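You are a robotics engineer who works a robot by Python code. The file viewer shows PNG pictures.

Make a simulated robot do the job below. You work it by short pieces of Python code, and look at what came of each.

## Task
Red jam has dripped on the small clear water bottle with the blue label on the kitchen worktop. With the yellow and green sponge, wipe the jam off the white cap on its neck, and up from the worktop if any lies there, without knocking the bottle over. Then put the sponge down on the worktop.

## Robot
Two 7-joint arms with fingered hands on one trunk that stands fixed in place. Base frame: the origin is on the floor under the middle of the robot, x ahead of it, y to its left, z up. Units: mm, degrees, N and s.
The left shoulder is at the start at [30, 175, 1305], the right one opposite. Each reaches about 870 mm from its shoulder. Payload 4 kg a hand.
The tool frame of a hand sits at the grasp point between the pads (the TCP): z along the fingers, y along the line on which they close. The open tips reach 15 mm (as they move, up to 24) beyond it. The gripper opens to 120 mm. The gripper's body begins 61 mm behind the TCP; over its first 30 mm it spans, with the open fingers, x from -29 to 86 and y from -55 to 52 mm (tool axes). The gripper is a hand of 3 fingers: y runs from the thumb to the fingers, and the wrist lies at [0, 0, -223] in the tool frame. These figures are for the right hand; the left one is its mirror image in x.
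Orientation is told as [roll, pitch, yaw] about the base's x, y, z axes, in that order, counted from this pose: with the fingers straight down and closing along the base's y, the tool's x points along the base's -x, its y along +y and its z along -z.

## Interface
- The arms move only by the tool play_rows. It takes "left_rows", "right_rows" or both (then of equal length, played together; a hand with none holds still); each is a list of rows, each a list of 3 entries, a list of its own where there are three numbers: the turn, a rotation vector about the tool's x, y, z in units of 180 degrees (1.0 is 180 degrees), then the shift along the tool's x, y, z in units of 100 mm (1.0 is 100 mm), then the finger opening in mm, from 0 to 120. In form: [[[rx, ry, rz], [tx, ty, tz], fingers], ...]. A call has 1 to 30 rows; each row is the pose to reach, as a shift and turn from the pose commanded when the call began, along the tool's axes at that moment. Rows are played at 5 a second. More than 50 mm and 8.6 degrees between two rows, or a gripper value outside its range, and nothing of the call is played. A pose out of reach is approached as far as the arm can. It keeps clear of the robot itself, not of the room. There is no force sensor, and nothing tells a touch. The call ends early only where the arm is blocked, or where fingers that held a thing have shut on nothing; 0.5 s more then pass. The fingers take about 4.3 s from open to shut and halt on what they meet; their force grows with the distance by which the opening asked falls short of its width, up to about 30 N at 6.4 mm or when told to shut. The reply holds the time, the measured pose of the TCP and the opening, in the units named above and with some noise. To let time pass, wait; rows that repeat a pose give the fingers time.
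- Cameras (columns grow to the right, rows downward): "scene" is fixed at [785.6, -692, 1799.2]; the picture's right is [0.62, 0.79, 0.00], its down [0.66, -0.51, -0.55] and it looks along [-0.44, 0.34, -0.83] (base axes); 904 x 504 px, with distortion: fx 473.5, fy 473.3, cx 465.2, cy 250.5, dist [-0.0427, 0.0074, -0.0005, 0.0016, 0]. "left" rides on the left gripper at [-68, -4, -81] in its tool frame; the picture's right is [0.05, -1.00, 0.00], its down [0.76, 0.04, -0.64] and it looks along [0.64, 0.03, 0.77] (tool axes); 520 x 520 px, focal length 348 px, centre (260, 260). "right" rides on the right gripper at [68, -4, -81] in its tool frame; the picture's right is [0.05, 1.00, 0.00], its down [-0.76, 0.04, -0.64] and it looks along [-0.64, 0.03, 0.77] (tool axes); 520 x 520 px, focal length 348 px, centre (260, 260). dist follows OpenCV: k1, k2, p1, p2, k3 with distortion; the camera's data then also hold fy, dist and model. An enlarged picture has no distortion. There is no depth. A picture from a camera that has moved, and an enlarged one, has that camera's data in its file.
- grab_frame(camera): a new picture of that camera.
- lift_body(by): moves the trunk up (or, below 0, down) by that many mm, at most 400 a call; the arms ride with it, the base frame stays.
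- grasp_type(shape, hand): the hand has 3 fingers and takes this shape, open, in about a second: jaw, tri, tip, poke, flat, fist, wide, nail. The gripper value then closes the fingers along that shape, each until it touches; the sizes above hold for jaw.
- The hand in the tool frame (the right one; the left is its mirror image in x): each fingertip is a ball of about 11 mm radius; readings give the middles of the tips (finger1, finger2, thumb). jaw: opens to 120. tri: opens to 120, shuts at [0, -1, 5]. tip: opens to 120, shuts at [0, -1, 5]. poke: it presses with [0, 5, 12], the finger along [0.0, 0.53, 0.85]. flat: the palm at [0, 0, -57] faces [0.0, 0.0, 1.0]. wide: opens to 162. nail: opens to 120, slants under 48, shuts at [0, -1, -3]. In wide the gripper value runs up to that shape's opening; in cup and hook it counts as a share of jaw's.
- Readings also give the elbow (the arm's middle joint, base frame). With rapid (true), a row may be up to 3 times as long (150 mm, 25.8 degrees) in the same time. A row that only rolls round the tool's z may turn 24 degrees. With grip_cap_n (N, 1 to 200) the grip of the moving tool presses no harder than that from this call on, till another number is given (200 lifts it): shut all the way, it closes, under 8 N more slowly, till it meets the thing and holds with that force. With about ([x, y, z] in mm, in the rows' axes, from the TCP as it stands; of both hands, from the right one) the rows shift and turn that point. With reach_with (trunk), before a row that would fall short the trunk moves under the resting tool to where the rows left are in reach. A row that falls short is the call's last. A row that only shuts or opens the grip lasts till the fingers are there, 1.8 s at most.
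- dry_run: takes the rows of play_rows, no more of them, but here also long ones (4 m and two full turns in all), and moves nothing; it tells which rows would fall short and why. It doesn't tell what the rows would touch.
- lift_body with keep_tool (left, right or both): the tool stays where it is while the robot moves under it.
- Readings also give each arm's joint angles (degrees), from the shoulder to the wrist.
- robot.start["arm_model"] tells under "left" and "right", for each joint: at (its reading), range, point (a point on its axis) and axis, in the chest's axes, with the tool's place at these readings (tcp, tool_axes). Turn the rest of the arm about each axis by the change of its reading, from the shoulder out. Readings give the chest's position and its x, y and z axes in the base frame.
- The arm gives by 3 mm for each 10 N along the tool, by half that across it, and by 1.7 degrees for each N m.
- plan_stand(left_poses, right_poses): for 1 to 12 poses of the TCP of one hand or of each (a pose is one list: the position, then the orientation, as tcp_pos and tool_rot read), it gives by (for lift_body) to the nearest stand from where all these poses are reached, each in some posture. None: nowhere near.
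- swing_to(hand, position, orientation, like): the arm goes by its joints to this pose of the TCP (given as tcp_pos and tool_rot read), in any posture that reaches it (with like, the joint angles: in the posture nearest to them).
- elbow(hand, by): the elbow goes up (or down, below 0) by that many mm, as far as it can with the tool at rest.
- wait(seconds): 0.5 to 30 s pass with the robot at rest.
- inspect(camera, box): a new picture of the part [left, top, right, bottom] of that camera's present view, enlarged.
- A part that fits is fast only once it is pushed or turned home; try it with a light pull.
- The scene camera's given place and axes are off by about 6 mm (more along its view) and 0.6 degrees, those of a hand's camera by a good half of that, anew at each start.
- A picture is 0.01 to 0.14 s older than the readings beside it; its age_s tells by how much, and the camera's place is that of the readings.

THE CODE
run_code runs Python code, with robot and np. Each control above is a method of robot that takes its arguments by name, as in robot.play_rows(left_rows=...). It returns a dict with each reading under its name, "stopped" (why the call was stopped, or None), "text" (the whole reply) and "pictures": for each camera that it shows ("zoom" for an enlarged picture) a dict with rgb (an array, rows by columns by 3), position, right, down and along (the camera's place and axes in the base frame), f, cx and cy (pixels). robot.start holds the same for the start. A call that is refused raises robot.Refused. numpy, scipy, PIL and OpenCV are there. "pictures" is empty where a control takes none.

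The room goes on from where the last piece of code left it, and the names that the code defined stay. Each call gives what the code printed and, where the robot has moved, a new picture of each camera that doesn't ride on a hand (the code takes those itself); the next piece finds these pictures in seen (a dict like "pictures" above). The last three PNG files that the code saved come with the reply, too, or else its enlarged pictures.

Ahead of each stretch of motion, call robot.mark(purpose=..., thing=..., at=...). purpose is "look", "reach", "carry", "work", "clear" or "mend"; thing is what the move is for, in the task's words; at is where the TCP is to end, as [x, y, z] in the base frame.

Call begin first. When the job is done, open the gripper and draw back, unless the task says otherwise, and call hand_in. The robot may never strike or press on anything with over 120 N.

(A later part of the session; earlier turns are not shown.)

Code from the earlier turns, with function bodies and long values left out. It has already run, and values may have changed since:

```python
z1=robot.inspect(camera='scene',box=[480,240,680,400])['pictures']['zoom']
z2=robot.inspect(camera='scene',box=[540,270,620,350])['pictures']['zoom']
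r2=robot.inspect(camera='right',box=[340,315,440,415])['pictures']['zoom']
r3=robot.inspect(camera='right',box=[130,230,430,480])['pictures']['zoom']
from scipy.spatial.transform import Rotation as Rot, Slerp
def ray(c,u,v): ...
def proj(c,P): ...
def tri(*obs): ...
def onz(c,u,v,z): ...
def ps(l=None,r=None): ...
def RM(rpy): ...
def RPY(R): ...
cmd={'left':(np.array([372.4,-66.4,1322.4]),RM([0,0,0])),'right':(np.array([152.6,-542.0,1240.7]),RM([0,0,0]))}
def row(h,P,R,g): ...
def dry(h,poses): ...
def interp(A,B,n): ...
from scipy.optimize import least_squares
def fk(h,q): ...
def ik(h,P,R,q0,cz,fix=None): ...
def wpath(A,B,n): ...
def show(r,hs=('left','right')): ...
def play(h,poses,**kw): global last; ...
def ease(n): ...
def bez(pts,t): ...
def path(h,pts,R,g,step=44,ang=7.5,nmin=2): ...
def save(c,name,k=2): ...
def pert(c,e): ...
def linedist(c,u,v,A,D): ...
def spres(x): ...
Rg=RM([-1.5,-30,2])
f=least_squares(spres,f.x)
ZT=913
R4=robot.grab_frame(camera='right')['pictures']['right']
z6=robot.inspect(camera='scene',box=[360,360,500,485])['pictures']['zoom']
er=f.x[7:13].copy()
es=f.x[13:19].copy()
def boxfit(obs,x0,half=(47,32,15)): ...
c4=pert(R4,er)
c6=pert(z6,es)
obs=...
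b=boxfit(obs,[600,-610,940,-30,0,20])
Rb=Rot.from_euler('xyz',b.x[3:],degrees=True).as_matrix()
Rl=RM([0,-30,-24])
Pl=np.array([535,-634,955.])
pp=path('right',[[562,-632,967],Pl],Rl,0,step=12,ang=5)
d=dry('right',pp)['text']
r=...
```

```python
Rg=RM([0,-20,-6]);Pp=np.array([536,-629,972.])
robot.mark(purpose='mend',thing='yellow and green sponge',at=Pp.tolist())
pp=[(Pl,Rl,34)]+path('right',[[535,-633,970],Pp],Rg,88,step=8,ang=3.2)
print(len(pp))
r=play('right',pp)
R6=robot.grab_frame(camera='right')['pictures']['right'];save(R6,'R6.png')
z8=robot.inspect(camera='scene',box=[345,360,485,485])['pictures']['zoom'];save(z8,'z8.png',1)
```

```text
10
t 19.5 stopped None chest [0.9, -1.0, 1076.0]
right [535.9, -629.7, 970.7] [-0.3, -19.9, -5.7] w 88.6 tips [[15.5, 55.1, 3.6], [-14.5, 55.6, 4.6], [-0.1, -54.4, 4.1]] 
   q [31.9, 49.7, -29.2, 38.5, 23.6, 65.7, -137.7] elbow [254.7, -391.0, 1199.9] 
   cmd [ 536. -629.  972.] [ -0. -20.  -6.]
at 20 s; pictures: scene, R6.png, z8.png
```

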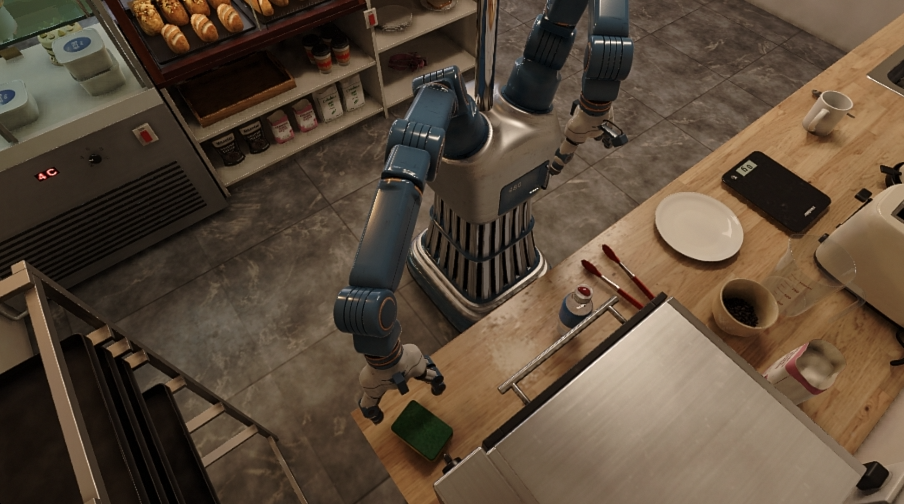

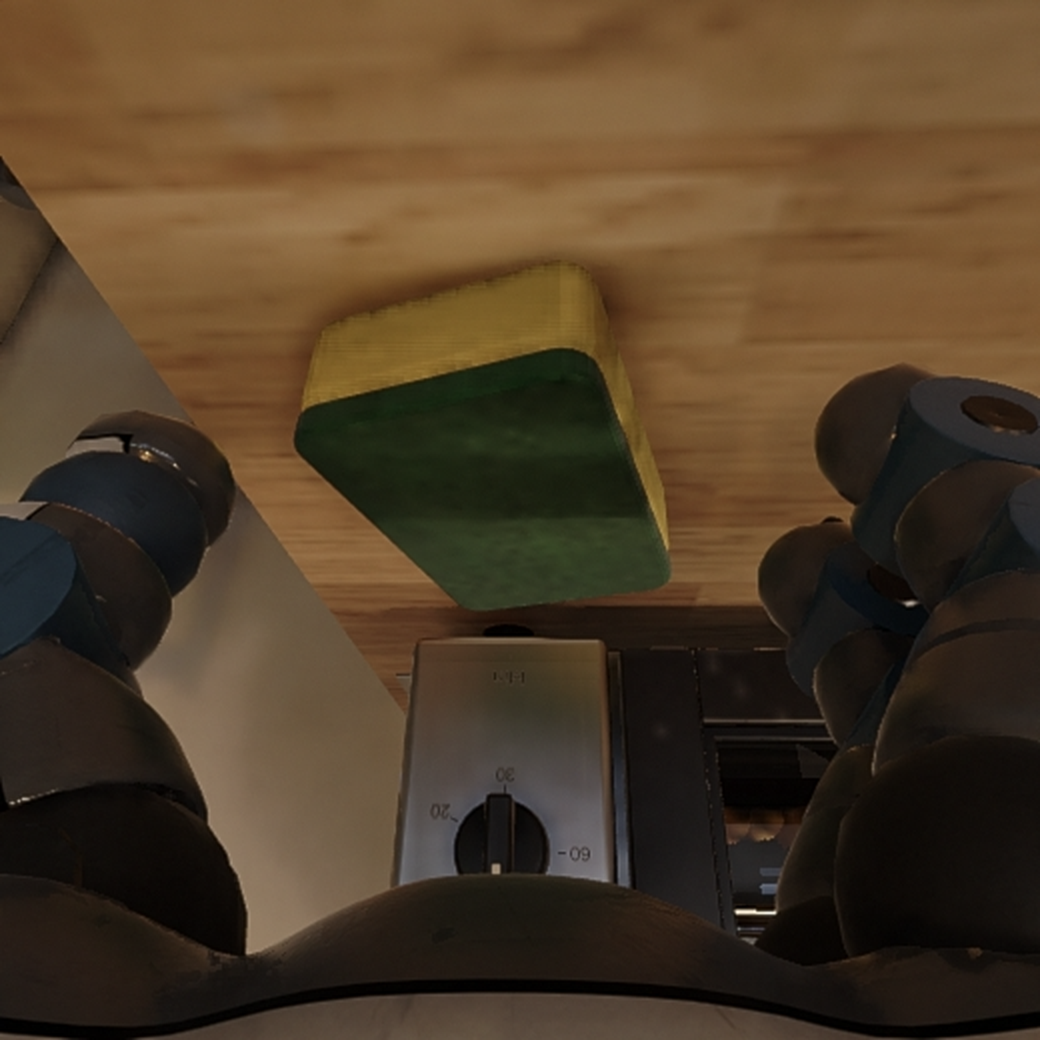

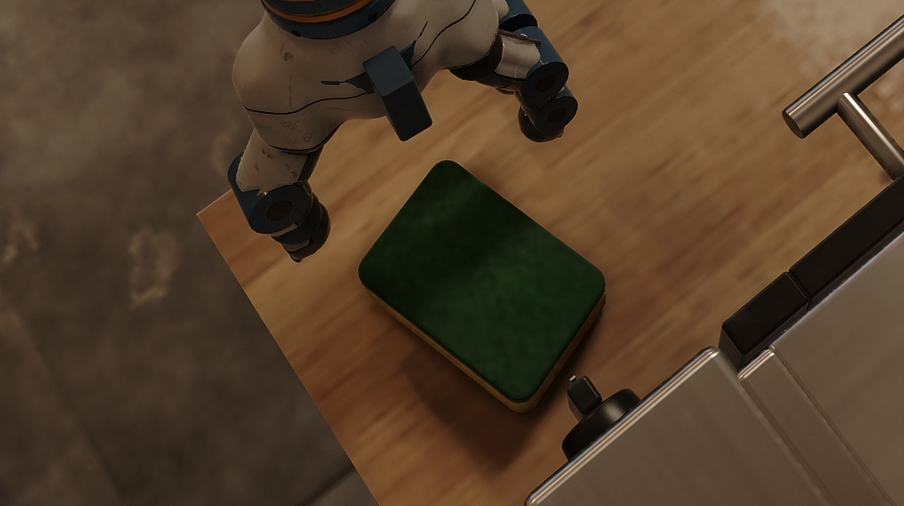

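```python
c4=pert(R6,er);c6=pert(z8,es)
obs=[(c4,160,237.5,(0,-1,1)),(c4,220,292,(0,-1,1)),(c4,250,304.5,(1,0,1)),(c4,320,295.5,(1,0,1)),(c4,175,159,(-1,0,-1)),(c4,265,133.5,(-1,0,-1)),(c4,306,201,(0,1,1)),(c4,328,262,(0,1,1)),
     (c6,470,172,(0,1,1)),(c6,585,257,(0,1,1)),(c6,372,245,(-1,0,1)),(c6,422,178,(-1,0,1)),(c6,395,319,(0,-1,1)),(c6,490,390,(0,-1,1))]
b=boxfit(obs,[592,-640,928,0,0,16]);print(b.x,b.fun)
Cs=b.x[:3];ys=b.x[5];ax=np.array([np.cos(np.radians(ys)),np.sin(np.radians(ys)),0]);bx=np.array([-ax[1],ax[0],0])
T=np.array([[15,43,5.],[-15,43,5],[0,-43,3.5]])
def grip(d,roll,pitch,yaw,cz=1074.8):
    R=RM([roll,pitch,yaw]);t=T@R.T
    P=Cs-d*ax-4.5*R[:,2];P[2]=ZT+12-t[:,2].min()
    w=np.linalg.norm(P-223*R[:,2]-[29.7,-174.9,cz])
    return P,R,w,t[:,2]+P[2]-ZT,(t+P-Cs)@ax
for a in [(22,0,-30,10),(22,0,-30,5),(22,-2,-28,5),(22,0,-25,-5),(22,0,-22,-15),(25,-3,-25,5),(25,-3,-22,0),(15,0,-22,-20),(15,0,-25,-10),(15,0,-35,8),(15,0,-40,12)]:
    P,R,w,h,al=grip(*a);print(a,P,round(w,1),'h',h,'along',al)
```

```text
[ 588.8 -633.5  927.6    0.3    0.2   16.9] [-0.1  0.5 -0.5  0.1 -0.6 -0.1  1.3  1.1  1.   1.2  0.2  0.5 -3.  -1.8]
(22, 0, -30, 10) [ 565.5 -640.3  936.8] 647.7 h [12.  27.  20.8] along [-29.5  -3.7 -27.6]
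(22, 0, -30, 5) [ 565.5 -640.1  936.8] 639.5 h [12.  27.  20.8] along [-25.6  -0.2 -31.3]
(22, -2, -28, 5) [ 565.6 -639.9  937.8] 637.8 h [12.  26.1 23. ] along [-25.2   0.7 -32. ]
(22, 0, -25, -5) [ 565.8 -639.7  935.9] 638.8 h [12.  24.7 19.7] along [-18.4   6.8 -38.4]
(22, 0, -22, -15) [ 566.1 -639.4  935.3] 639.0 h [12.  23.2 19. ] along [-11.   12.7 -45. ]
(25, -3, -25, 5) [ 562.9 -640.7  937.9] 640.5 h [12.  24.7 23.8] along [-28.4  -1.7 -35.2]
(25, -3, -22, 0) [ 563.2 -640.5  937.3] 642.9 h [12.  23.2 23.2] along [-24.9   1.7 -38.6]
(15, 0, -22, -20) [ 572.8 -637.3  935.3] 639.2 h [12.  23.2 19. ] along [ -0.2  22.1 -41.1]
(15, 0, -25, -10) [ 572.5 -637.5  935.9] 636.9 h [12.  24.7 19.7] along [ -7.5  16.7 -34.8]
(15, 0, -35, 8) [ 571.9 -638.2  937.7] 637.3 h [12.  29.2 21.8] along [-20.2   4.  -22.2]
(15, 0, -40, 12) [ 571.6 -638.4  938.5] 637.1 h [12.  31.3 22.8] along [-22.5   0.4 -19.3]
at 20 s; pictures: none, as the robot has not moved
```

```python
def chain(h,segs):
    keep=cmd[h];out=[]
    for pts,R,g,kw in segs:
        q=path(h,pts,R,g,**kw);out+=q;cmd[h]=(q[-1][0],q[-1][1])
    cmd[h]=keep;return out
Ra=RM([0,-27.5,-5]);Pa=np.array([579,-631,939.])
Rg=RM([0,-18,-4]);Pb=np.array([570,-585,935.3])
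for P,R in((Pa,Ra),):
    t=np.array([[15,59,5.],[-15,59,5],[0,-59,3.5]])@R.T+P-Cs;print(t@ax,t@bx,t[:,2]+Cs[2]-ZT)
pp=chain('right',[([[570,-633,968],Pa],Ra,96,dict(step=16)),([[575,-610,936],Pb],Rg,96,dict(step=11))])
for P,R,g in pp:
    t=np.array([[15,59,5.],[-15,59,5],[0,-59,3.5]])@R.T+P-Cs;print(P,round(np.linalg.norm(P-223*R[:,2]-[29.7,-174.9,1075])),t@ax,t@bx,t[:,2]+Cs[2]-ZT)
d=dry('right',pp)['text'];print(len(pp),d)
if d.startswith('every'):
    robot.mark(purpose='mend',thing='yellow and green sponge',at=Pb.tolist())
    r=play('right',pp)
    R7=robot.grab_frame(camera='right')['pictures']['right'];save(R7,'R7.png')
    z9=robot.inspect(camera='scene',box=[360,345,500,470])['pictures']['zoom'];save(z9,'z9.png',1)
```

```text
[  3.1  27.8 -29.1] [ 64.1  54.2 -50.2] [14.6 28.5 22.9]
[ 544.9 -630.   970.4] 633 [-29.5  -3.6 -62.6] [ 75.2  64.4 -38.8] [47.4 58.2 54.2]
[ 557.7 -631.1  965.6] 637 [-17.5   8.1 -50.4] [ 70.3  59.7 -43.8] [42.2 53.9 49.4]
[ 569.  -631.7  957. ] 638 [ -6.8  18.4 -39.4] [ 66.5  56.2 -47.7] [33.2 45.7 40.8]
[ 576.  -631.4  946.5] 637 [  0.1  25.  -32.2] [ 64.5  54.5 -49.6] [22.4 35.7 30.4]
[ 579. -631.  939.] 635 [  3.1  27.8 -29.1] [ 64.1  54.2 -50.2] [14.6 28.5 22.9]
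[ 578.1 -626.5  938.4] 634 [  3.3  28.3 -28.6] [ 68.7  58.8 -45.6] [14.2 27.6 22.3]
[ 576.6 -618.7  937.5] 633 [  3.7  29.  -27.6] [ 76.8  66.8 -37.7] [13.6 26.2 21.3]
[ 574.8 -609.   936.6] 631 [  4.1  29.9 -26.5] [ 86.8  76.7 -28. ] [13.1 24.7 20.4]
[ 572.8 -598.9  935.9] 629 [  4.6  30.7 -25.4] [ 97.1  87.  -17.8] [12.9 23.5 19.6]
[ 571.1 -590.3  935.5] 627 [  5.   31.4 -24.5] [106.1  95.9  -9. ] [12.9 22.6 19.2]
[ 570.  -585.   935.3] 626 [  5.2  31.9 -23.9] [111.5 101.3  -3.7] [12.9 22.2 19. ]
11 every row is in reach
right fingertips at the last pose, as now bent (base frame): [[560.0, -529.0, 927.0], [589.0, -531.0, 935.0], [567.0, -640.0, 932.0]]
t 22.0 stopped None chest [0.9, -0.7, 1076.0]
right [570.3, -585.2, 934.4] [0.1, -18.4, -4.2] w 97.5 tips [[15.1, 57.8, 5.3], [-15.4, 57.7, 5.2], [-0.2, -60.1, 4.2]] 
   q [27.3, 52.9, -28.7, 41.2, 21.4, 61.7, -134.5] elbow [274.6, -372.3, 1191.8] 
   cmd [ 570.  -585.   935.3] [  0. -18.  -4.]
at 22 s; pictures: scene, R7.png, z9.png
```

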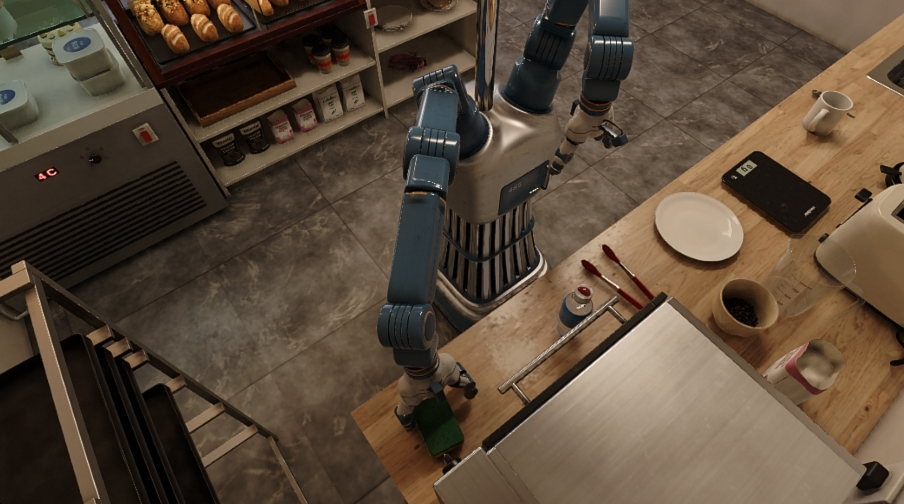

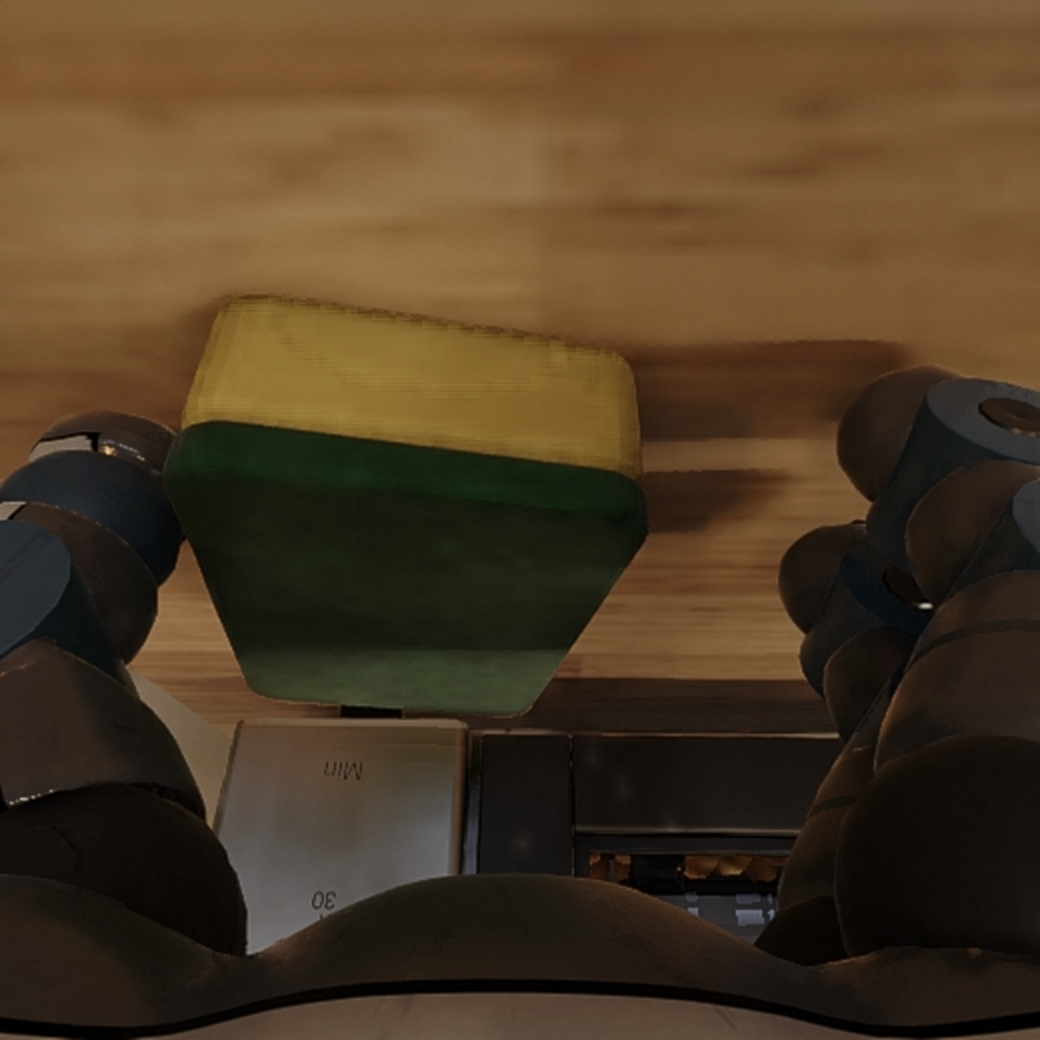

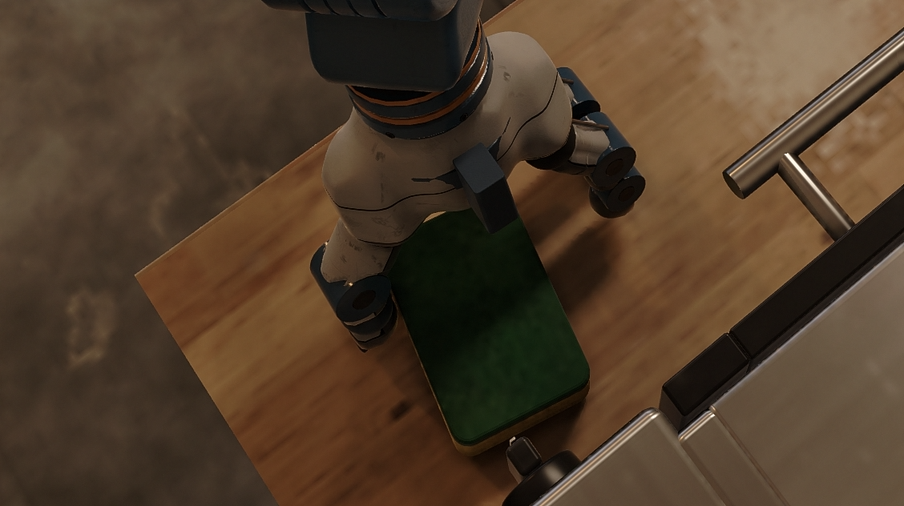

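```python
c4=pert(R7,er);c6=pert(z9,es)
obs=[(c4,95,273,(0,-1,1)),(c4,120,335,(0,-1,1)),(c4,150,351,(1,0,1)),(c4,240,357.5,(1,0,1)),(c4,150,149,(-1,0,-1)),(c4,285,170,(-1,0,-1)),(c4,317,278,(0,1,1)),(c4,275,341,(0,1,1)),
     (c6,535,245,(0,1,1)),(c6,580,347,(0,1,1)),(c6,490,446,(1,0,-1)),(c6,570,409,(1,0,-1))]
def flatfit(obs,x0):
    def res(x):
        Rb=Rot.from_euler('z',x[3],degrees=True).as_matrix()
        return np.array([linedist(c,u,v,x[:3]+Rb@(np.array(e)*[47,32,15]),Rb@(np.array(e)==0)) for c,u,v,e in obs])
    return least_squares(res,x0)
b=flatfit(obs,[592,-605,928,-8]);print(b.x,b.fun)
Cs=b.x[:3];ys=b.x[3];ax=np.array([np.cos(np.radians(ys)),np.sin(np.radians(ys)),0]);bx=np.array([-ax[1],ax[0],0])
for a in [(15,0,-18,ys),(15,0,-20,ys),(15,0,-22,ys),(10,0,-22,ys),(20,0,-18,ys),(20,0,-20,ys)]:
    P,R,w,h,al=grip(*a,cz=1076);print(a,P,round(w,1),'h',h,'along',al)
```

```text
[ 597.1 -605.9  928.3  -12.2] [-0.1 -0.3 -0.2 -0.1 -0.3  0.1 -1.3 -0.4  1.3  0.6  0.9 -0.6]
(15, 0, -18, np.float64(-12.180208143110791)) [ 581.  -602.4  934.4] 640.1 h [12.  21.3 18.1] along [-29.1  -0.6 -15.3]
(15, 0, -20, np.float64(-12.180208143110791)) [ 580.9 -602.4  934.8] 633.3 h [12.  22.3 18.5] along [-28.9  -0.7 -15.3]
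(15, 0, -22, np.float64(-12.180208143110791)) [ 580.8 -602.3  935.3] 626.6 h [12.  23.2 19. ] along [-28.7  -0.9 -15.4]
(10, 0, -22, np.float64(-12.180208143110791)) [ 585.6 -603.4  935.3] 631.0 h [12.  23.2 19. ] along [-23.7   4.1 -10.4]
(20, 0, -18, np.float64(-12.180208143110791)) [ 576.2 -601.3  934.4] 635.7 h [12.  21.3 18.1] along [-34.1  -5.6 -20.3]
(20, 0, -20, np.float64(-12.180208143110791)) [ 576.  -601.3  934.8] 629.0 h [12.  22.3 18.5] along [-33.9  -5.7 -20.3]
at 22 s; pictures: none, as the robot has not moved
```

```python
Pg,Rg,w,_,_=grip(15,0.5,-20,-12,cz=1076);Pg[2]=934.6
pp=path('right',[Pg],Rg,70,step=9,ang=4)+[(Pg,Rg,44)]
robot.mark(purpose='mend',thing='yellow and green sponge',at=Pg.tolist())
r=play('right',pp,grip_cap_n=12)
R8=robot.grab_frame(camera='right')['pictures']['right'];save(R8,'R8.png')
z10=robot.inspect(camera='scene',box=[360,345,500,470])['pictures']['zoom'];save(z10,'z10.png',1)
```

```text
t 24.1 stopped None chest [0.8, -0.8, 1076.0]
right [581.3, -601.9, 935.6] [0.7, -20.0, -11.7] w 49.3 tips [[14.5, 34.0, 3.8], [-14.9, 33.2, 3.8], [0.8, -35.0, 2.2]] 
   q [29.3, 56.9, -29.5, 33.1, 22.6, 63.0, -126.5] elbow [278.0, -381.6, 1167.9] 
   cmd [ 580.9 -602.4  934.6] [  0.5 -20.  -12. ]
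at 24 s; pictures: scene, R8.png, z10.png
```

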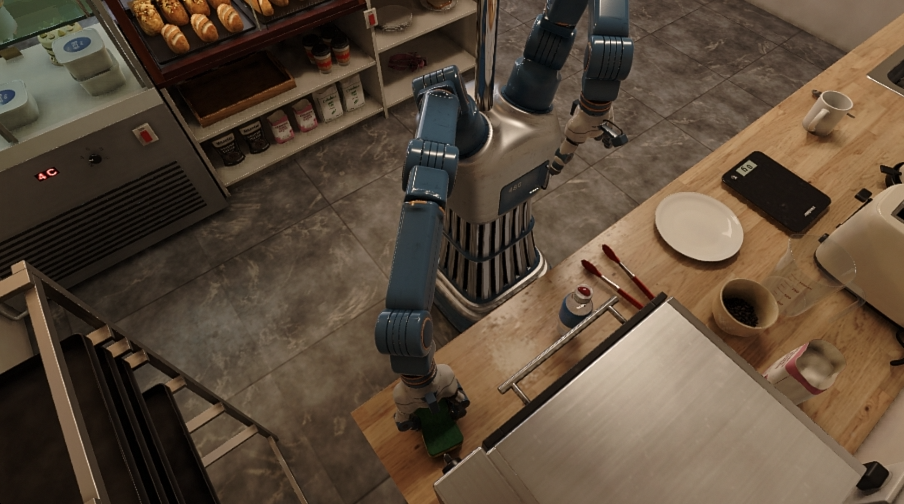

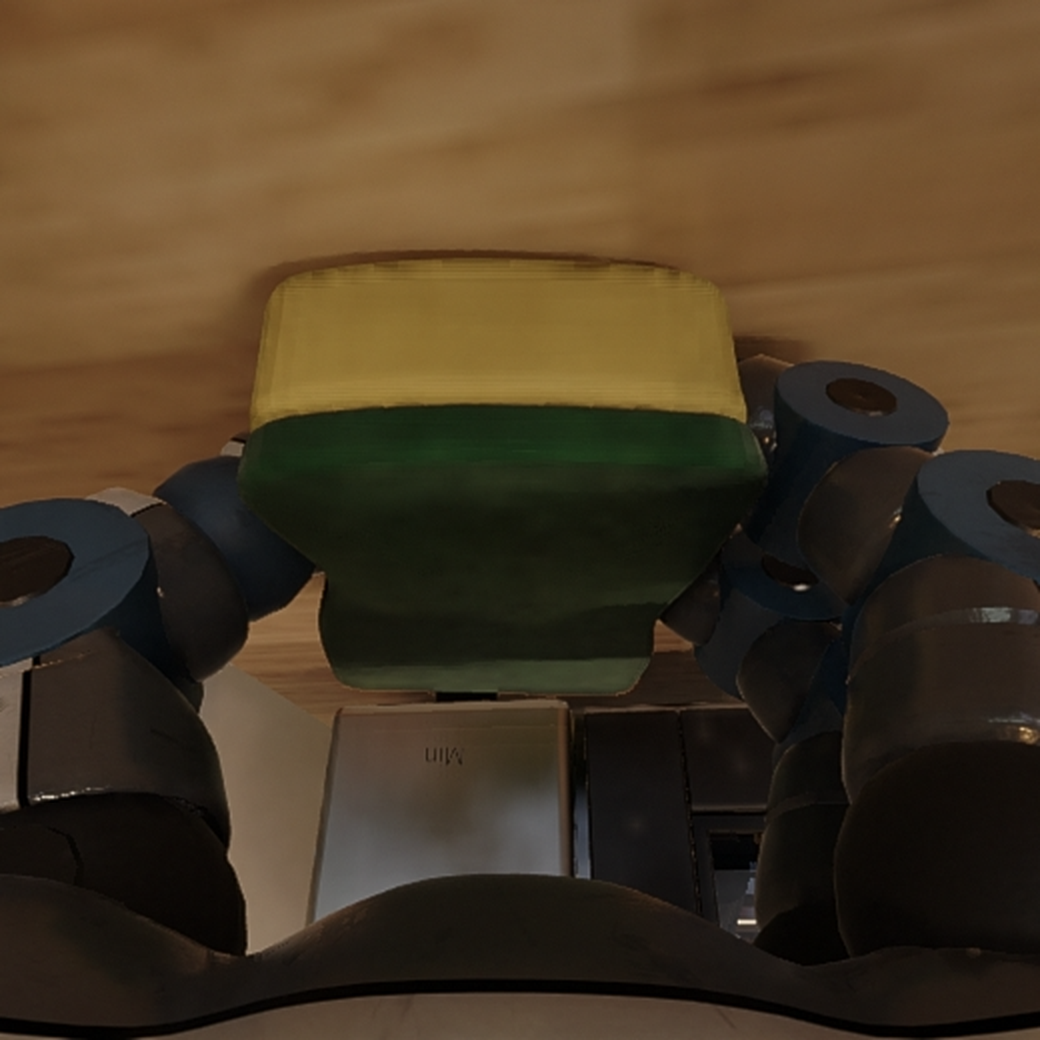

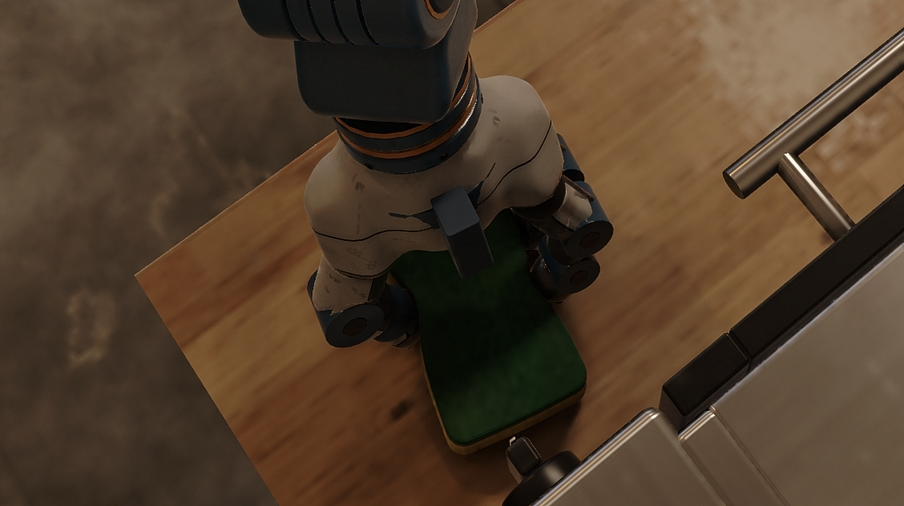

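```python
Ph=np.array([552,-392,1108.]);Rh=RM([0.5,-20,22])
pp=path('right',[[578,-598,1030],[552,-500,1100],Ph],Rh,44,step=36)
d=dry('right',pp)['text'];print(len(pp),d)
if d.startswith('every'):
    robot.mark(purpose='carry',thing='yellow and green sponge',at=Ph.tolist())
    r=play('right',pp)
    R9=robot.grab_frame(camera='right')['pictures']['right'];save(R9,'R9.png')
    z11=robot.inspect(camera='scene',box=[470,250,650,390])['pictures']['zoom'];save(z11,'z11.png',1)
```

```text
11 every row is in reach
right fingertips at the last pose, as now bent (base frame): [[527.0, -366.0, 1100.0], [553.0, -356.0, 1110.0], [565.0, -422.0, 1106.0]]
t 26.9 stopped None chest [-0.1, 0.7, 1073.5]
right [551.6, -391.6, 1108.5] [0.7, -19.7, 21.9] w 43.8 tips [[15.2, 33.1, 4.7], [-15.0, 33.3, 4.9], [0.1, -33.8, 3.0]] 
   q [0.1, 25.9, -28.7, 68.2, 10.0, 67.5, -141.5] elbow [201.7, -294.1, 1336.9] 
   cmd [ 552. -392. 1108.] [  0.5 -20.   22. ]
at 27 s; pictures: scene, R9.png, z11.png
```

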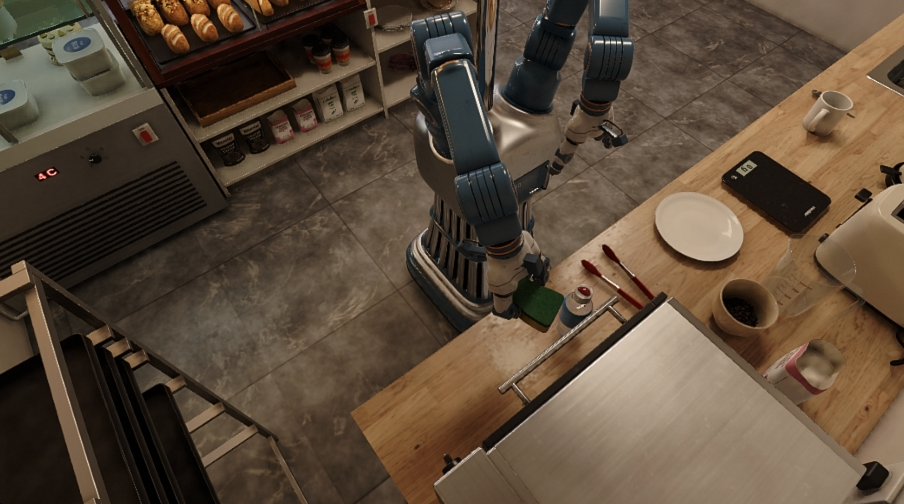

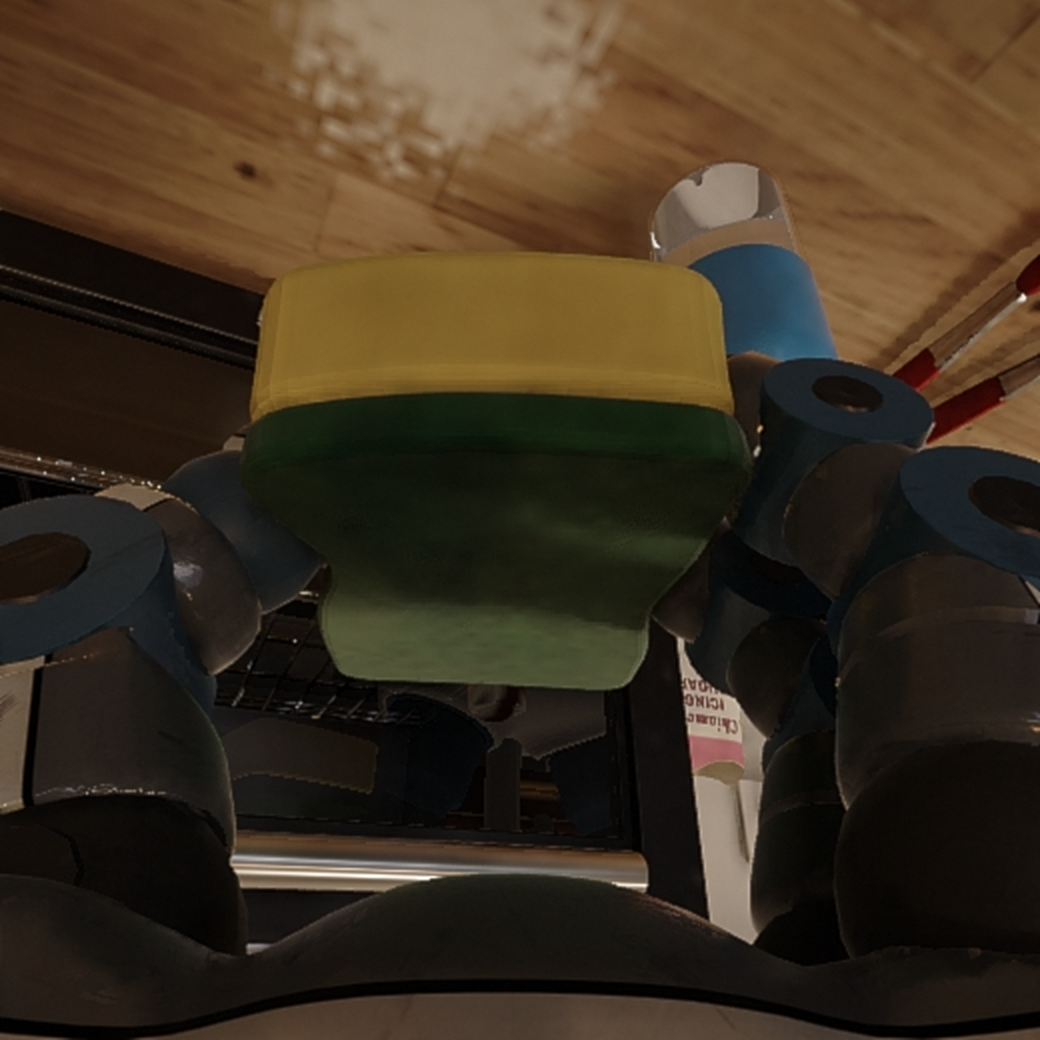

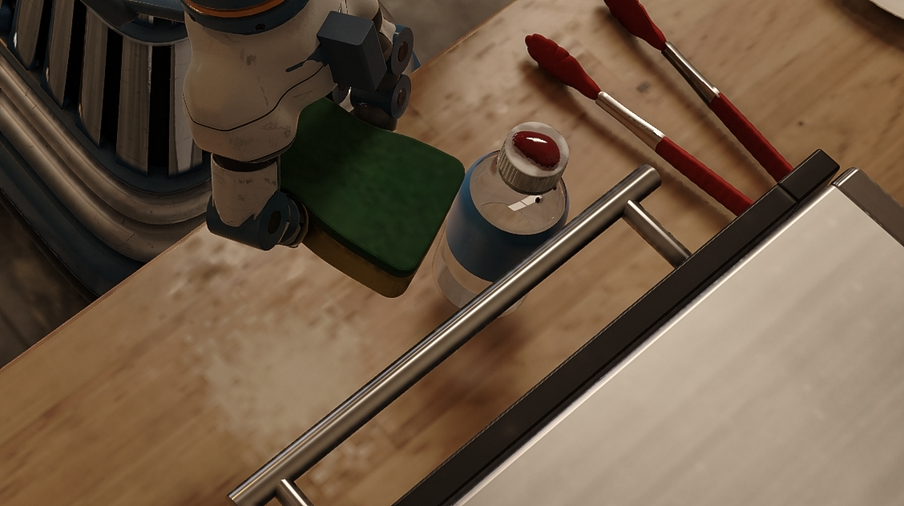

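```python
SIL=[(pert(r2,er),189,248),(pert(r2,er),215,335),(pert(r2,er),354,210),(pert(r2,er),381,280),(pert(z2,es),345,195),(pert(z2,es),320,268),(pert(R9,er),407.5,142.5),(pert(R9,er),416.5,175)]
def cylres(x): return np.array([abs(linedist(c,u,v,np.array([x[0],x[1],0]),np.array([0,0,1.])))-x[2] for c,u,v in SIL])
cy=least_squares(cylres,[600,-283,28]);print(cy.x,cy.fun)
o,d=ray(pert(z2,es),476,135);t=((cy.x[:2]-o[:2])@d[:2])/(d[:2]@d[:2]);print('cap top',o+t*d)
print('handle end',tri((pert(R9,er),324,435),(pert(z1,es),562,184)))
print('tongs joint',tri((pert(R9,er),461,181),(pert(z1,es),572,157)),tri((pert(R9,er),512,143),(pert(z1,es),516,116)))
print('tongs tip',onz(pert(z1,es),455,65,922))
print('stalk tip (tool)', [Rh.T@(tri((pert(z11,es),362,85),(pert(z11,es),362,85))[0]-Ph)] if False else '')
```

```text
[ 601.4 -279.6   27.5] [-0.2 -0.2  0.8  0.7  0.9  0.2 -0.9 -1.3]
cap top [ 600.9 -279.8 1060.8]
handle end (array([ 661.8, -297.8, 1147.4]), [0.6, 0.6])
tongs joint (array([ 612.2, -148.4,  928.8]), [2.6, 2.6]) (array([ 564.7, -148.8,  924.6]), [0.3, 0.3])
tongs tip [ 509.6 -150.6  922. ]
stalk tip (tool)
at 27 s; pictures: none, as the robot has not moved
```

```python
B=np.array([601.4,-279.6])
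RL=RM([0,-87,-33]);PL=np.r_[B,960]-4*RL[:,2]
RV=RM([0,-78,-33]);PV=np.array([522,-228,1066.])
def wp(h,P,R,g,n):
    A=cmd[h];sl=Slerp([0,1],Rot.from_matrix([A[1],R]))
    wa=A[0]-223*A[1][:,2];wb=P-223*R[:,2];out=[]
    for t in np.clip(ease(n),0,1):
        Rr=sl(t).as_matrix();out.append((wa+(wb-wa)*t+223*Rr[:,2],Rr,g))
    return out
pp=wp('left',PV,RV,88,15)
keep=cmd['left'];cmd['left']=(PV,RV);p2=path('left',[[550,-246,972],PL],RL,88,step=25);cmd['left']=keep
print(np.array([a[0] for a in pp+p2]))
d=dry('left',pp+p2)['text'];print(len(pp),len(p2),d)
if d.startswith('every'):
    robot.mark(purpose='reach',thing='small clear water bottle with the blue label',at=PL.tolist())
    r=play('left',pp)
    L1=robot.grab_frame(camera='left')['pictures']['left'];save(L1,'L1.png')
```

```text
[[ 380.6  -70.6 1086.2]
 [ 392.7  -77.  1077.8]
 [ 407.7  -85.6 1068.5]
 [ 424.7  -96.1 1059.3]
 [ 442.8 -108.5 1051.5]
 [ 460.8 -122.3 1045.6]
 [ 477.6 -137.1 1042.2]
 [ 492.3 -152.3 1041.4]
 [ 504.3 -167.4 1042.8]
 [ 513.1 -181.8 1046. ]
 [ 518.9 -195.  1050.3]
 [ 522.  -206.5 1055. ]
 [ 523.  -216.  1059.5]
 [ 522.7 -223.2 1063.3]
 [ 522.  -228.  1066. ]
 [ 526.1 -230.6 1052.9]
 [ 533.3 -235.3 1033.4]
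 [ 543.1 -241.7 1012. ]
 [ 555.  -249.4  992.6]
 [ 567.9 -257.8  977.5]
 [ 580.6 -266.   967.6]
 [ 591.3 -273.   962.3]
 [ 598.  -277.4  960.2]]
15 8 every row is in reach
left fingertips at the last pose, as now bent (base frame): [[642.0, -221.0, 975.0], [640.0, -220.0, 945.0], [561.0, -339.0, 960.0]]
t 30.3 stopped None chest [0.5, 0.3, 1074.6]
left [522.4, -227.5, 1067.7] [1.1, -78.1, -34.1] w 86.9 tips [[-14.9, 54.8, 4.6], [15.6, 54.2, 4.8], [0.0, -56.2, 3.2]] 
   q [-86.9, 69.7, -61.3, 111.1, -6.3, -39.5, 136.0] elbow [79.6, -87.2, 1278.3] 
   cmd [ 522. -228. 1066.] [ -0. -78. -33.]
at 30 s; pictures: scene, L1.png
```

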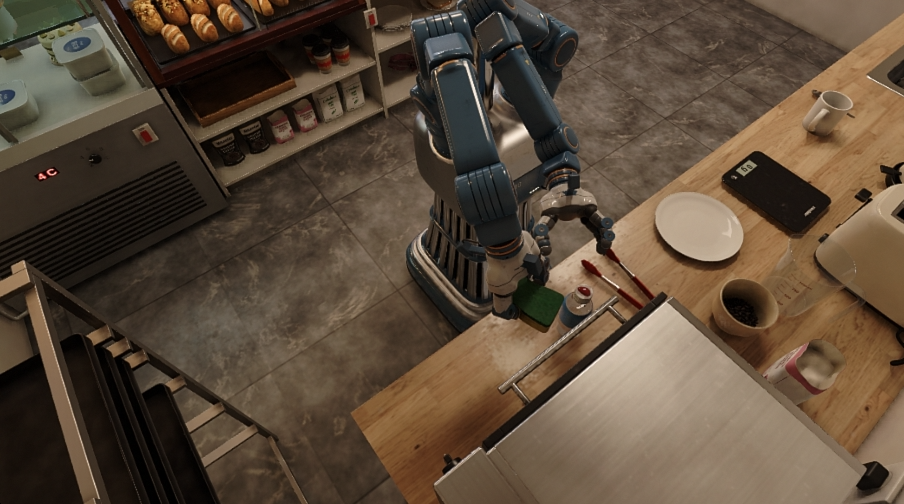

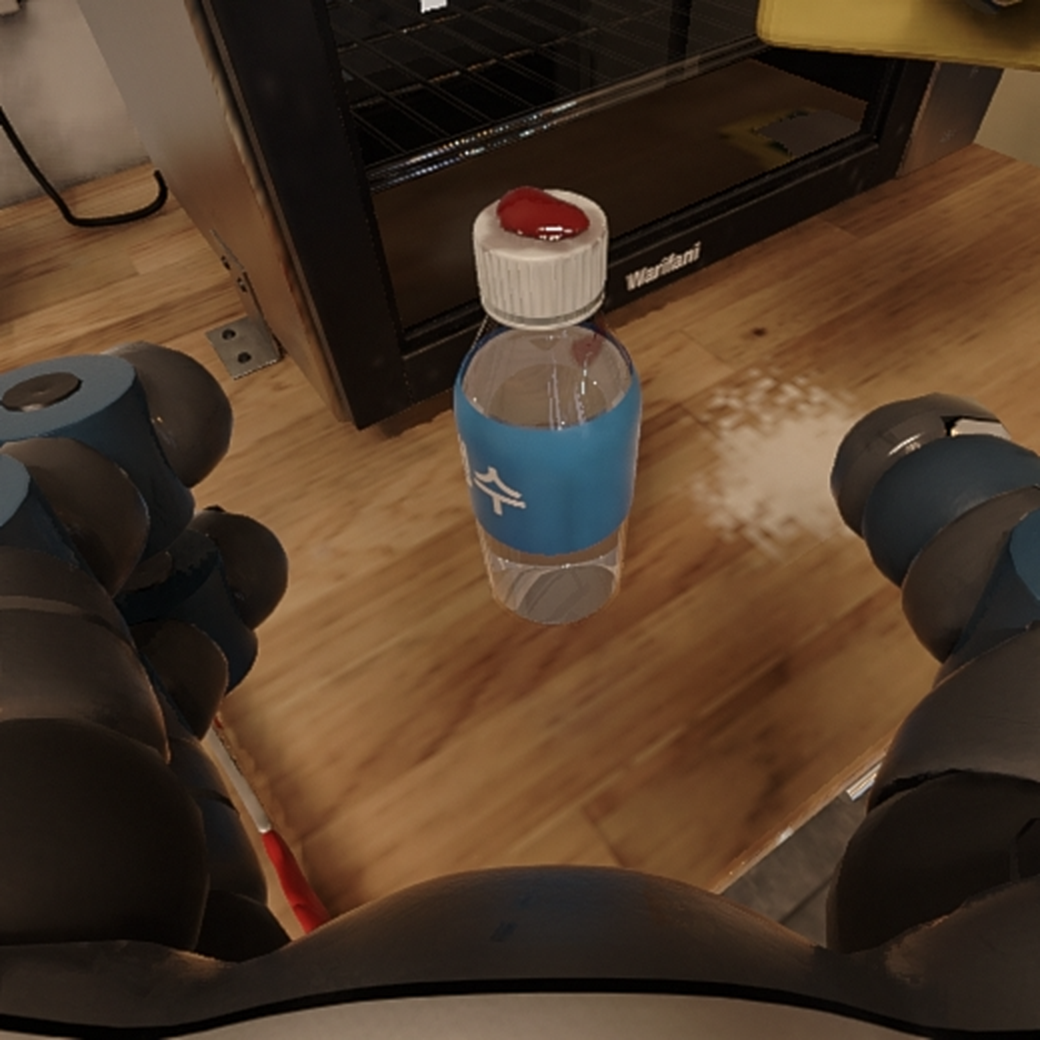

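```python
l1=robot.inspect(camera='left',box=[215,80,335,200])['pictures']['zoom']
l2=robot.inspect(camera='left',box=[185,150,365,330])['pictures']['zoom']
l3=robot.inspect(camera='left',box=[360,0,520,160])['pictures']['zoom']
save(l1,'l1.png');save(l2,'l2.png');save(l3,'l3.png')
```

```text
at 30 s; pictures: l1.png, l2.png, l3.png
```

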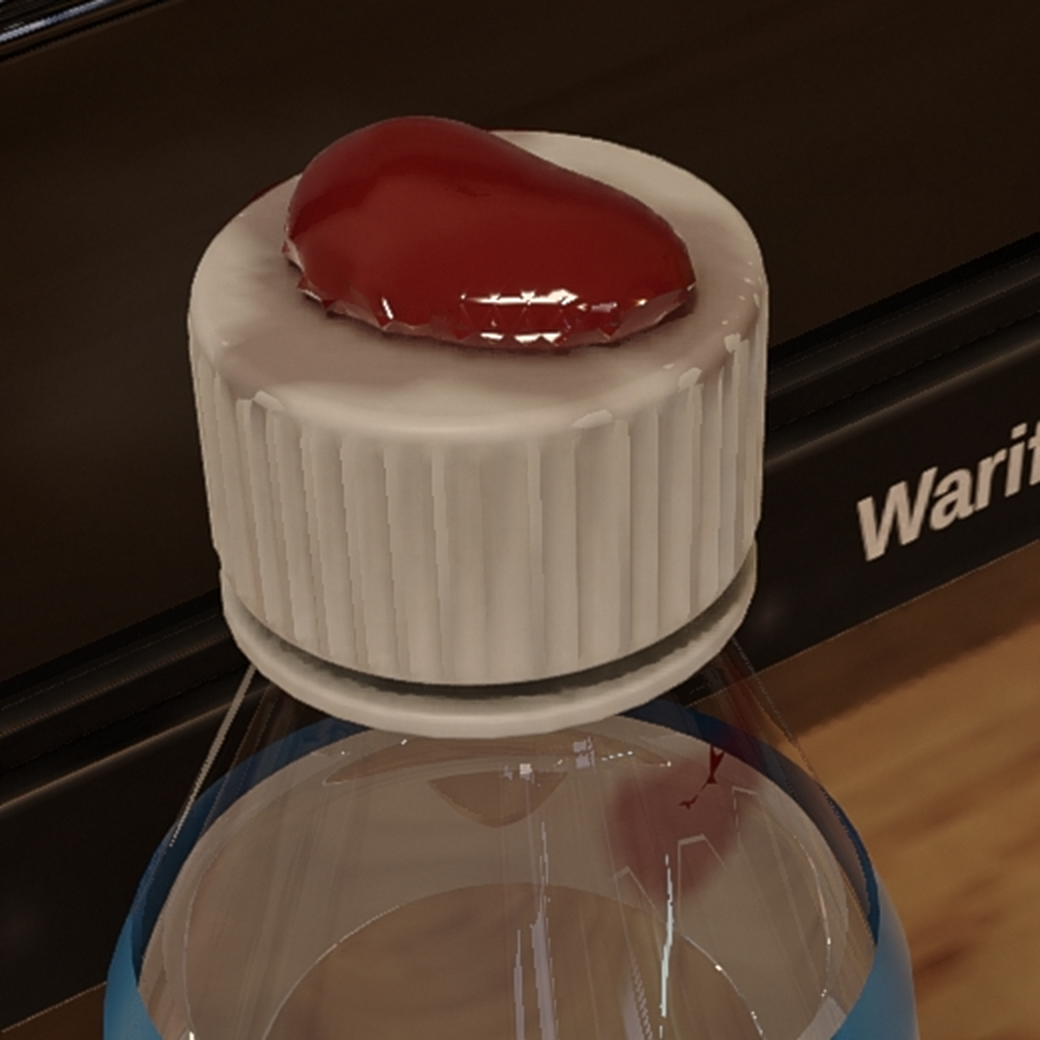

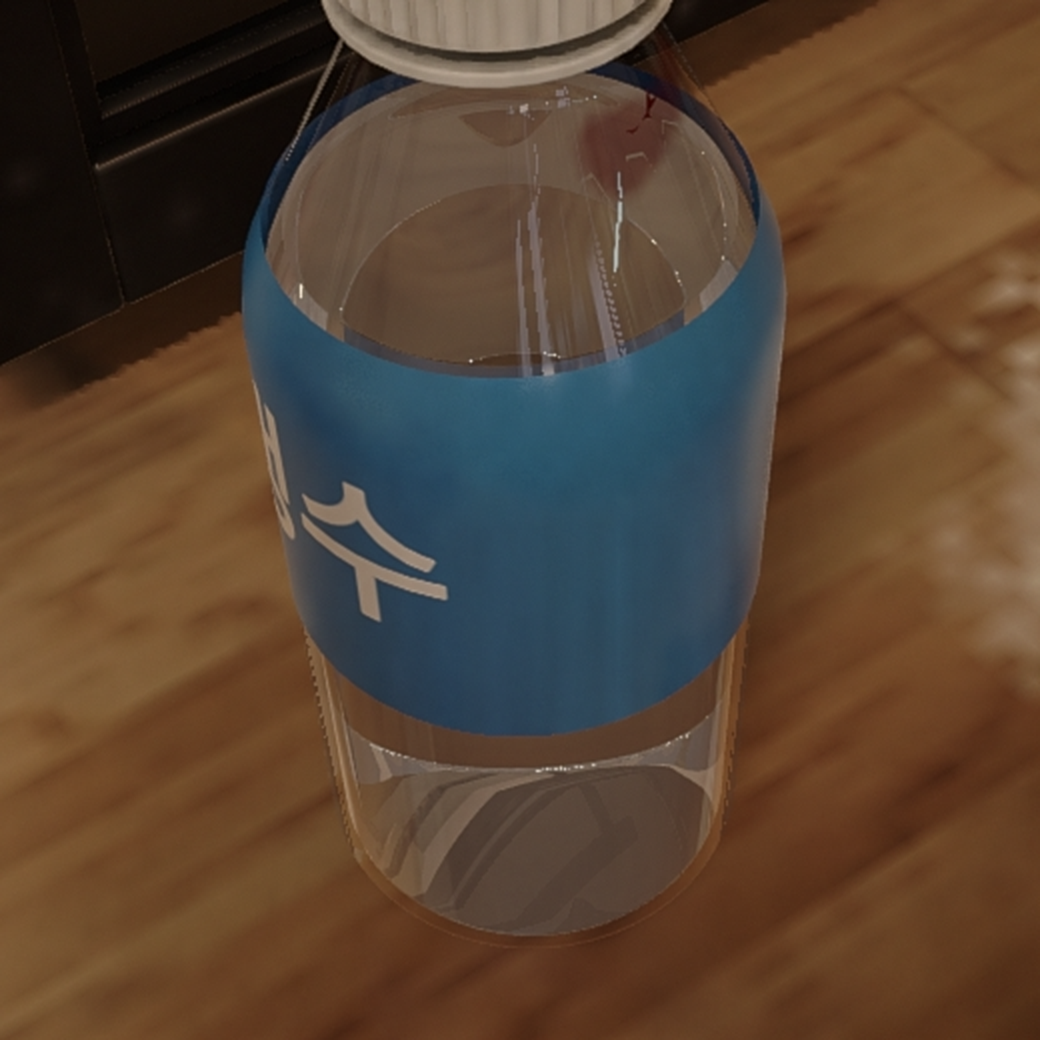

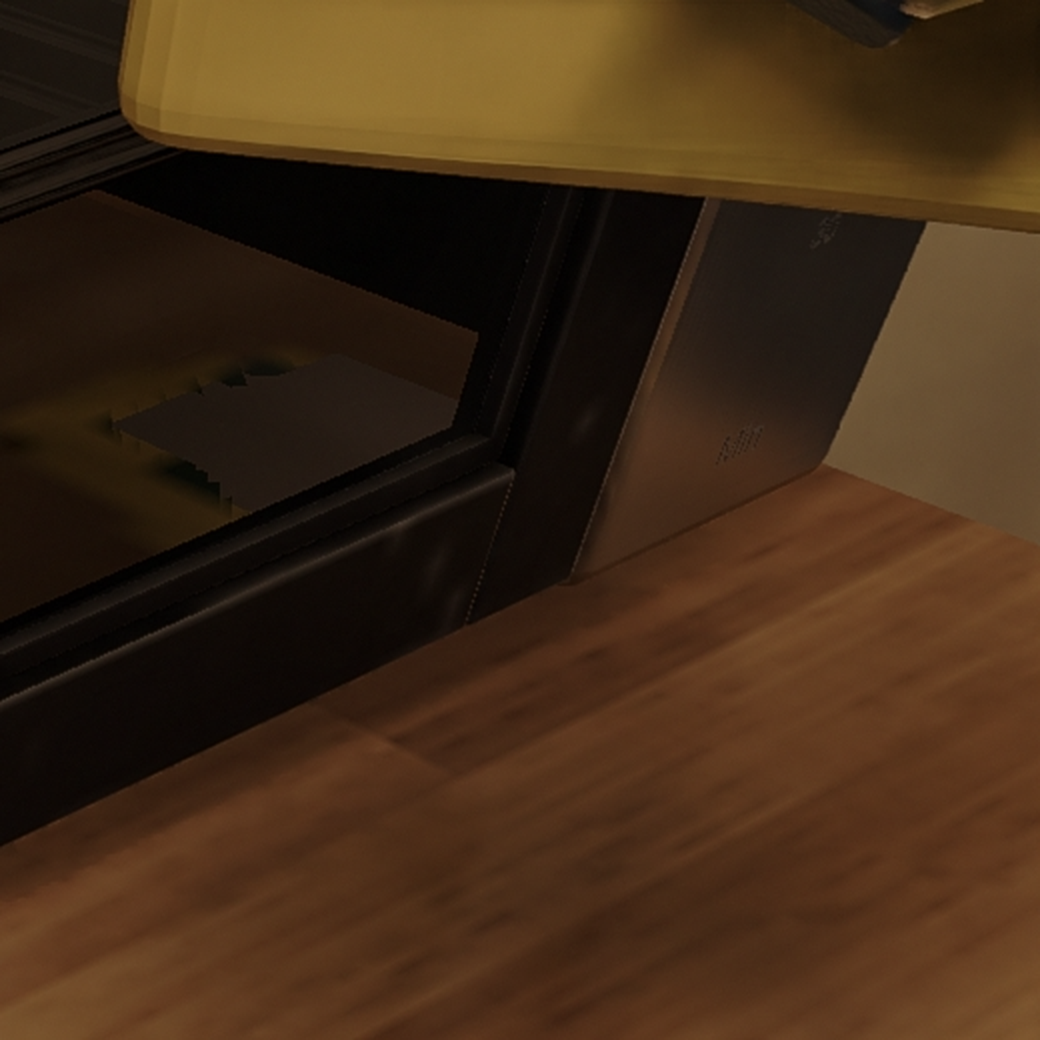

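```python
RIM=[('l',l1,94.7,158),('l',l1,383,143),('l',l1,240,219),('l',l1,265,65.8),('l',l1,345,86),('l',l1,112,116),('l',l1,130,199),('l',l1,345,188),
     ('s',z2,533.5,143),('s',z2,470,88.5),('s',z2,420,130),('s',z2,484,186),('s',z2,515,104),('s',z2,436,99),('s',z2,443,170)]
SIL2=[('r',r2,189,248),('r',r2,215,335),('r',r2,354,210),('r',r2,381,280),('s',z2,345,195),('s',z2,320,268),('r',R9,407.5,142.5),('r',R9,416.5,175),('l',l2,123.5,175),('l',l2,147,298),('l',l2,391.5,175),('l',l2,379.5,288)]
def capres(x):
    e={'r':x[7:13],'s':x[13:19],'l':x[21:27]};bx_,by_,rb,zc,rc=x[27:32]
    out=[(abs(linedist(pert(c,e[k]),u,v,np.array([bx_,by_,0]),np.array([0,0,1.])))-rb)/.8 for k,c,u,v in SIL2]
    out+=[(np.linalg.norm(onz(pert(c,e[k]),u,v,zc)[:2]-[bx_,by_])-rc)/.6 for k,c,u,v in RIM]
    out+=[(np.linalg.norm(onz(pert(l2,e['l']),270,473.5,x[5]+1)[:2]-[bx_,by_])-rb+.8)/1.]
    out+=[linedist(pert(L1,e['l']),u,v,np.r_[x[19:21],x[5]],np.array([0,1.,0]))/1.5 for u,v in((365,440),(440,377))]
    return np.r_[spres(x[:21]),out,x[21:24]/2,x[24:27]/.25]
F=least_squares(capres,np.r_[f.x,np.zeros(6),601,-280,27.5,1061,16])
print(F.x);print(F.fun[-34:]);print(np.sqrt(np.diag(np.linalg.inv(F.jac.T@F.jac)))[27:])
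er,es,el=F.x[7:13],F.x[13:19],F.x[21:27]
B=F.x[27:29];ZC=F.x[30]
print('red patch',tri((pert(l1,el),338,412),(pert(z2,es),402,162)),tri((pert(l1,el),338,412),(pert(r2,er),318,406)))
print('jam outline',[np.round(onz(pert(z2,es),u,v,ZC+1)[:2]-B,1).tolist() for u,v in((435,118),(450,104),(490,110),(517,140),(508,168),(480,165),(450,145))])
# sponge's left bottom edge height seen from the left camera
hd=np.array([np.cos(np.radians(22)),np.sin(np.radians(22)),0]);lf=np.array([-hd[1],hd[0],0])
for u,v in((100,75),(250,90),(400,105),(515,116)):
    o,d=ray(pert(l3,el),u,v);t=(29-(o-Ph)@lf)/(d@lf);Q=o+t*d-Ph;print('edge along',round(Q@hd,1),'dz',round(Q[2],1))
```

```text
[ 609.1 -625.8    9.5   46.9   32.   913.6  943.9    0.3    0.8   -0.4
    0.2    0.3    0.     0.7    1.5    2.    -0.1    0.    -0.   478.2
 -718.1   -4.2   -1.2    1.    -0.    -0.3   -0.   600.8 -279.7   27.8
 1061.2   15.7]
[ 0.5  0.3  0.5 -0.3 -0.8 -1.5  0.5  0.2  0.8  0.8  0.3  0.2  0.2  0.4
  0.1 -0.4  0.4 -0.1 -0.2 -0.6  0.4 -0.1  0.3 -0.2 -0.6  0.  -0.3 -0.4
 -2.1 -0.6  0.5 -0.  -1.1 -0. ]
[1.5 1.4 0.3 1.6 0.2]
red patch (array([ 586.4, -284.7, 1030.2]), [1.3, 1.3]) (array([ 591.7, -286.5, 1030.3]), [3.2, 3.2])
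jam outline [[-11.1, -5.7], [-11.7, 0.8], [-3.4, 8.3], [7.9, 7.3], [12.5, -1.1], [7.1, -6.5], [-2.5, -8.6]]
edge along 56.5 dz -23.1
edge along 35.8 dz -22.1
edge along 17.2 dz -21.2
edge along 4.2 dz -20.5
at 30 s; pictures: none, as the robot has not moved
```

```python
l4=robot.inspect(camera='left',box=[255,140,335,220])['pictures']['zoom'];save(l4,'l4.png')
PL=np.r_[B,960]-4*RL[:,2]
p2=path('left',[[550,-246,972],PL],RL,84,step=25)
d=dry('left',p2)['text'];print(len(p2),d)
if d.startswith('every'):
    robot.mark(purpose='reach',thing='small clear water bottle with the blue label',at=PL.tolist())
    r=play('left',p2)
    L2=robot.grab_frame(camera='left')['pictures']['left'];save(L2,'L2.png')
    z12=robot.inspect(camera='scene',box=[490,235,670,375])['pictures']['zoom'];save(z12,'z12.png',1)
```

```text
8 every row is in reach
left fingertips at the last pose, as now bent (base frame): [[632.0, -235.0, 975.0], [631.0, -235.0, 945.0], [570.0, -326.0, 960.0]]
t 33.2 stopped None chest [-0.1, 0.1, 1075.3]
left [598.7, -276.8, 962.0] [-3.9, -86.8, -29.2] w 83.2 tips [[-15.4, 53.2, 5.4], [15.1, 53.2, 4.5], [0.3, -54.4, 3.1]] 
   q [-68.9, 87.6, -48.8, 86.8, 15.1, -47.7, 119.7] elbow [175.5, -112.5, 1166.5] 
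   cmd [ 597.5 -277.5  960.2] [ -0. -87. -33.]
at 33 s; pictures: scene, l4.png, L2.png, z12.png
```

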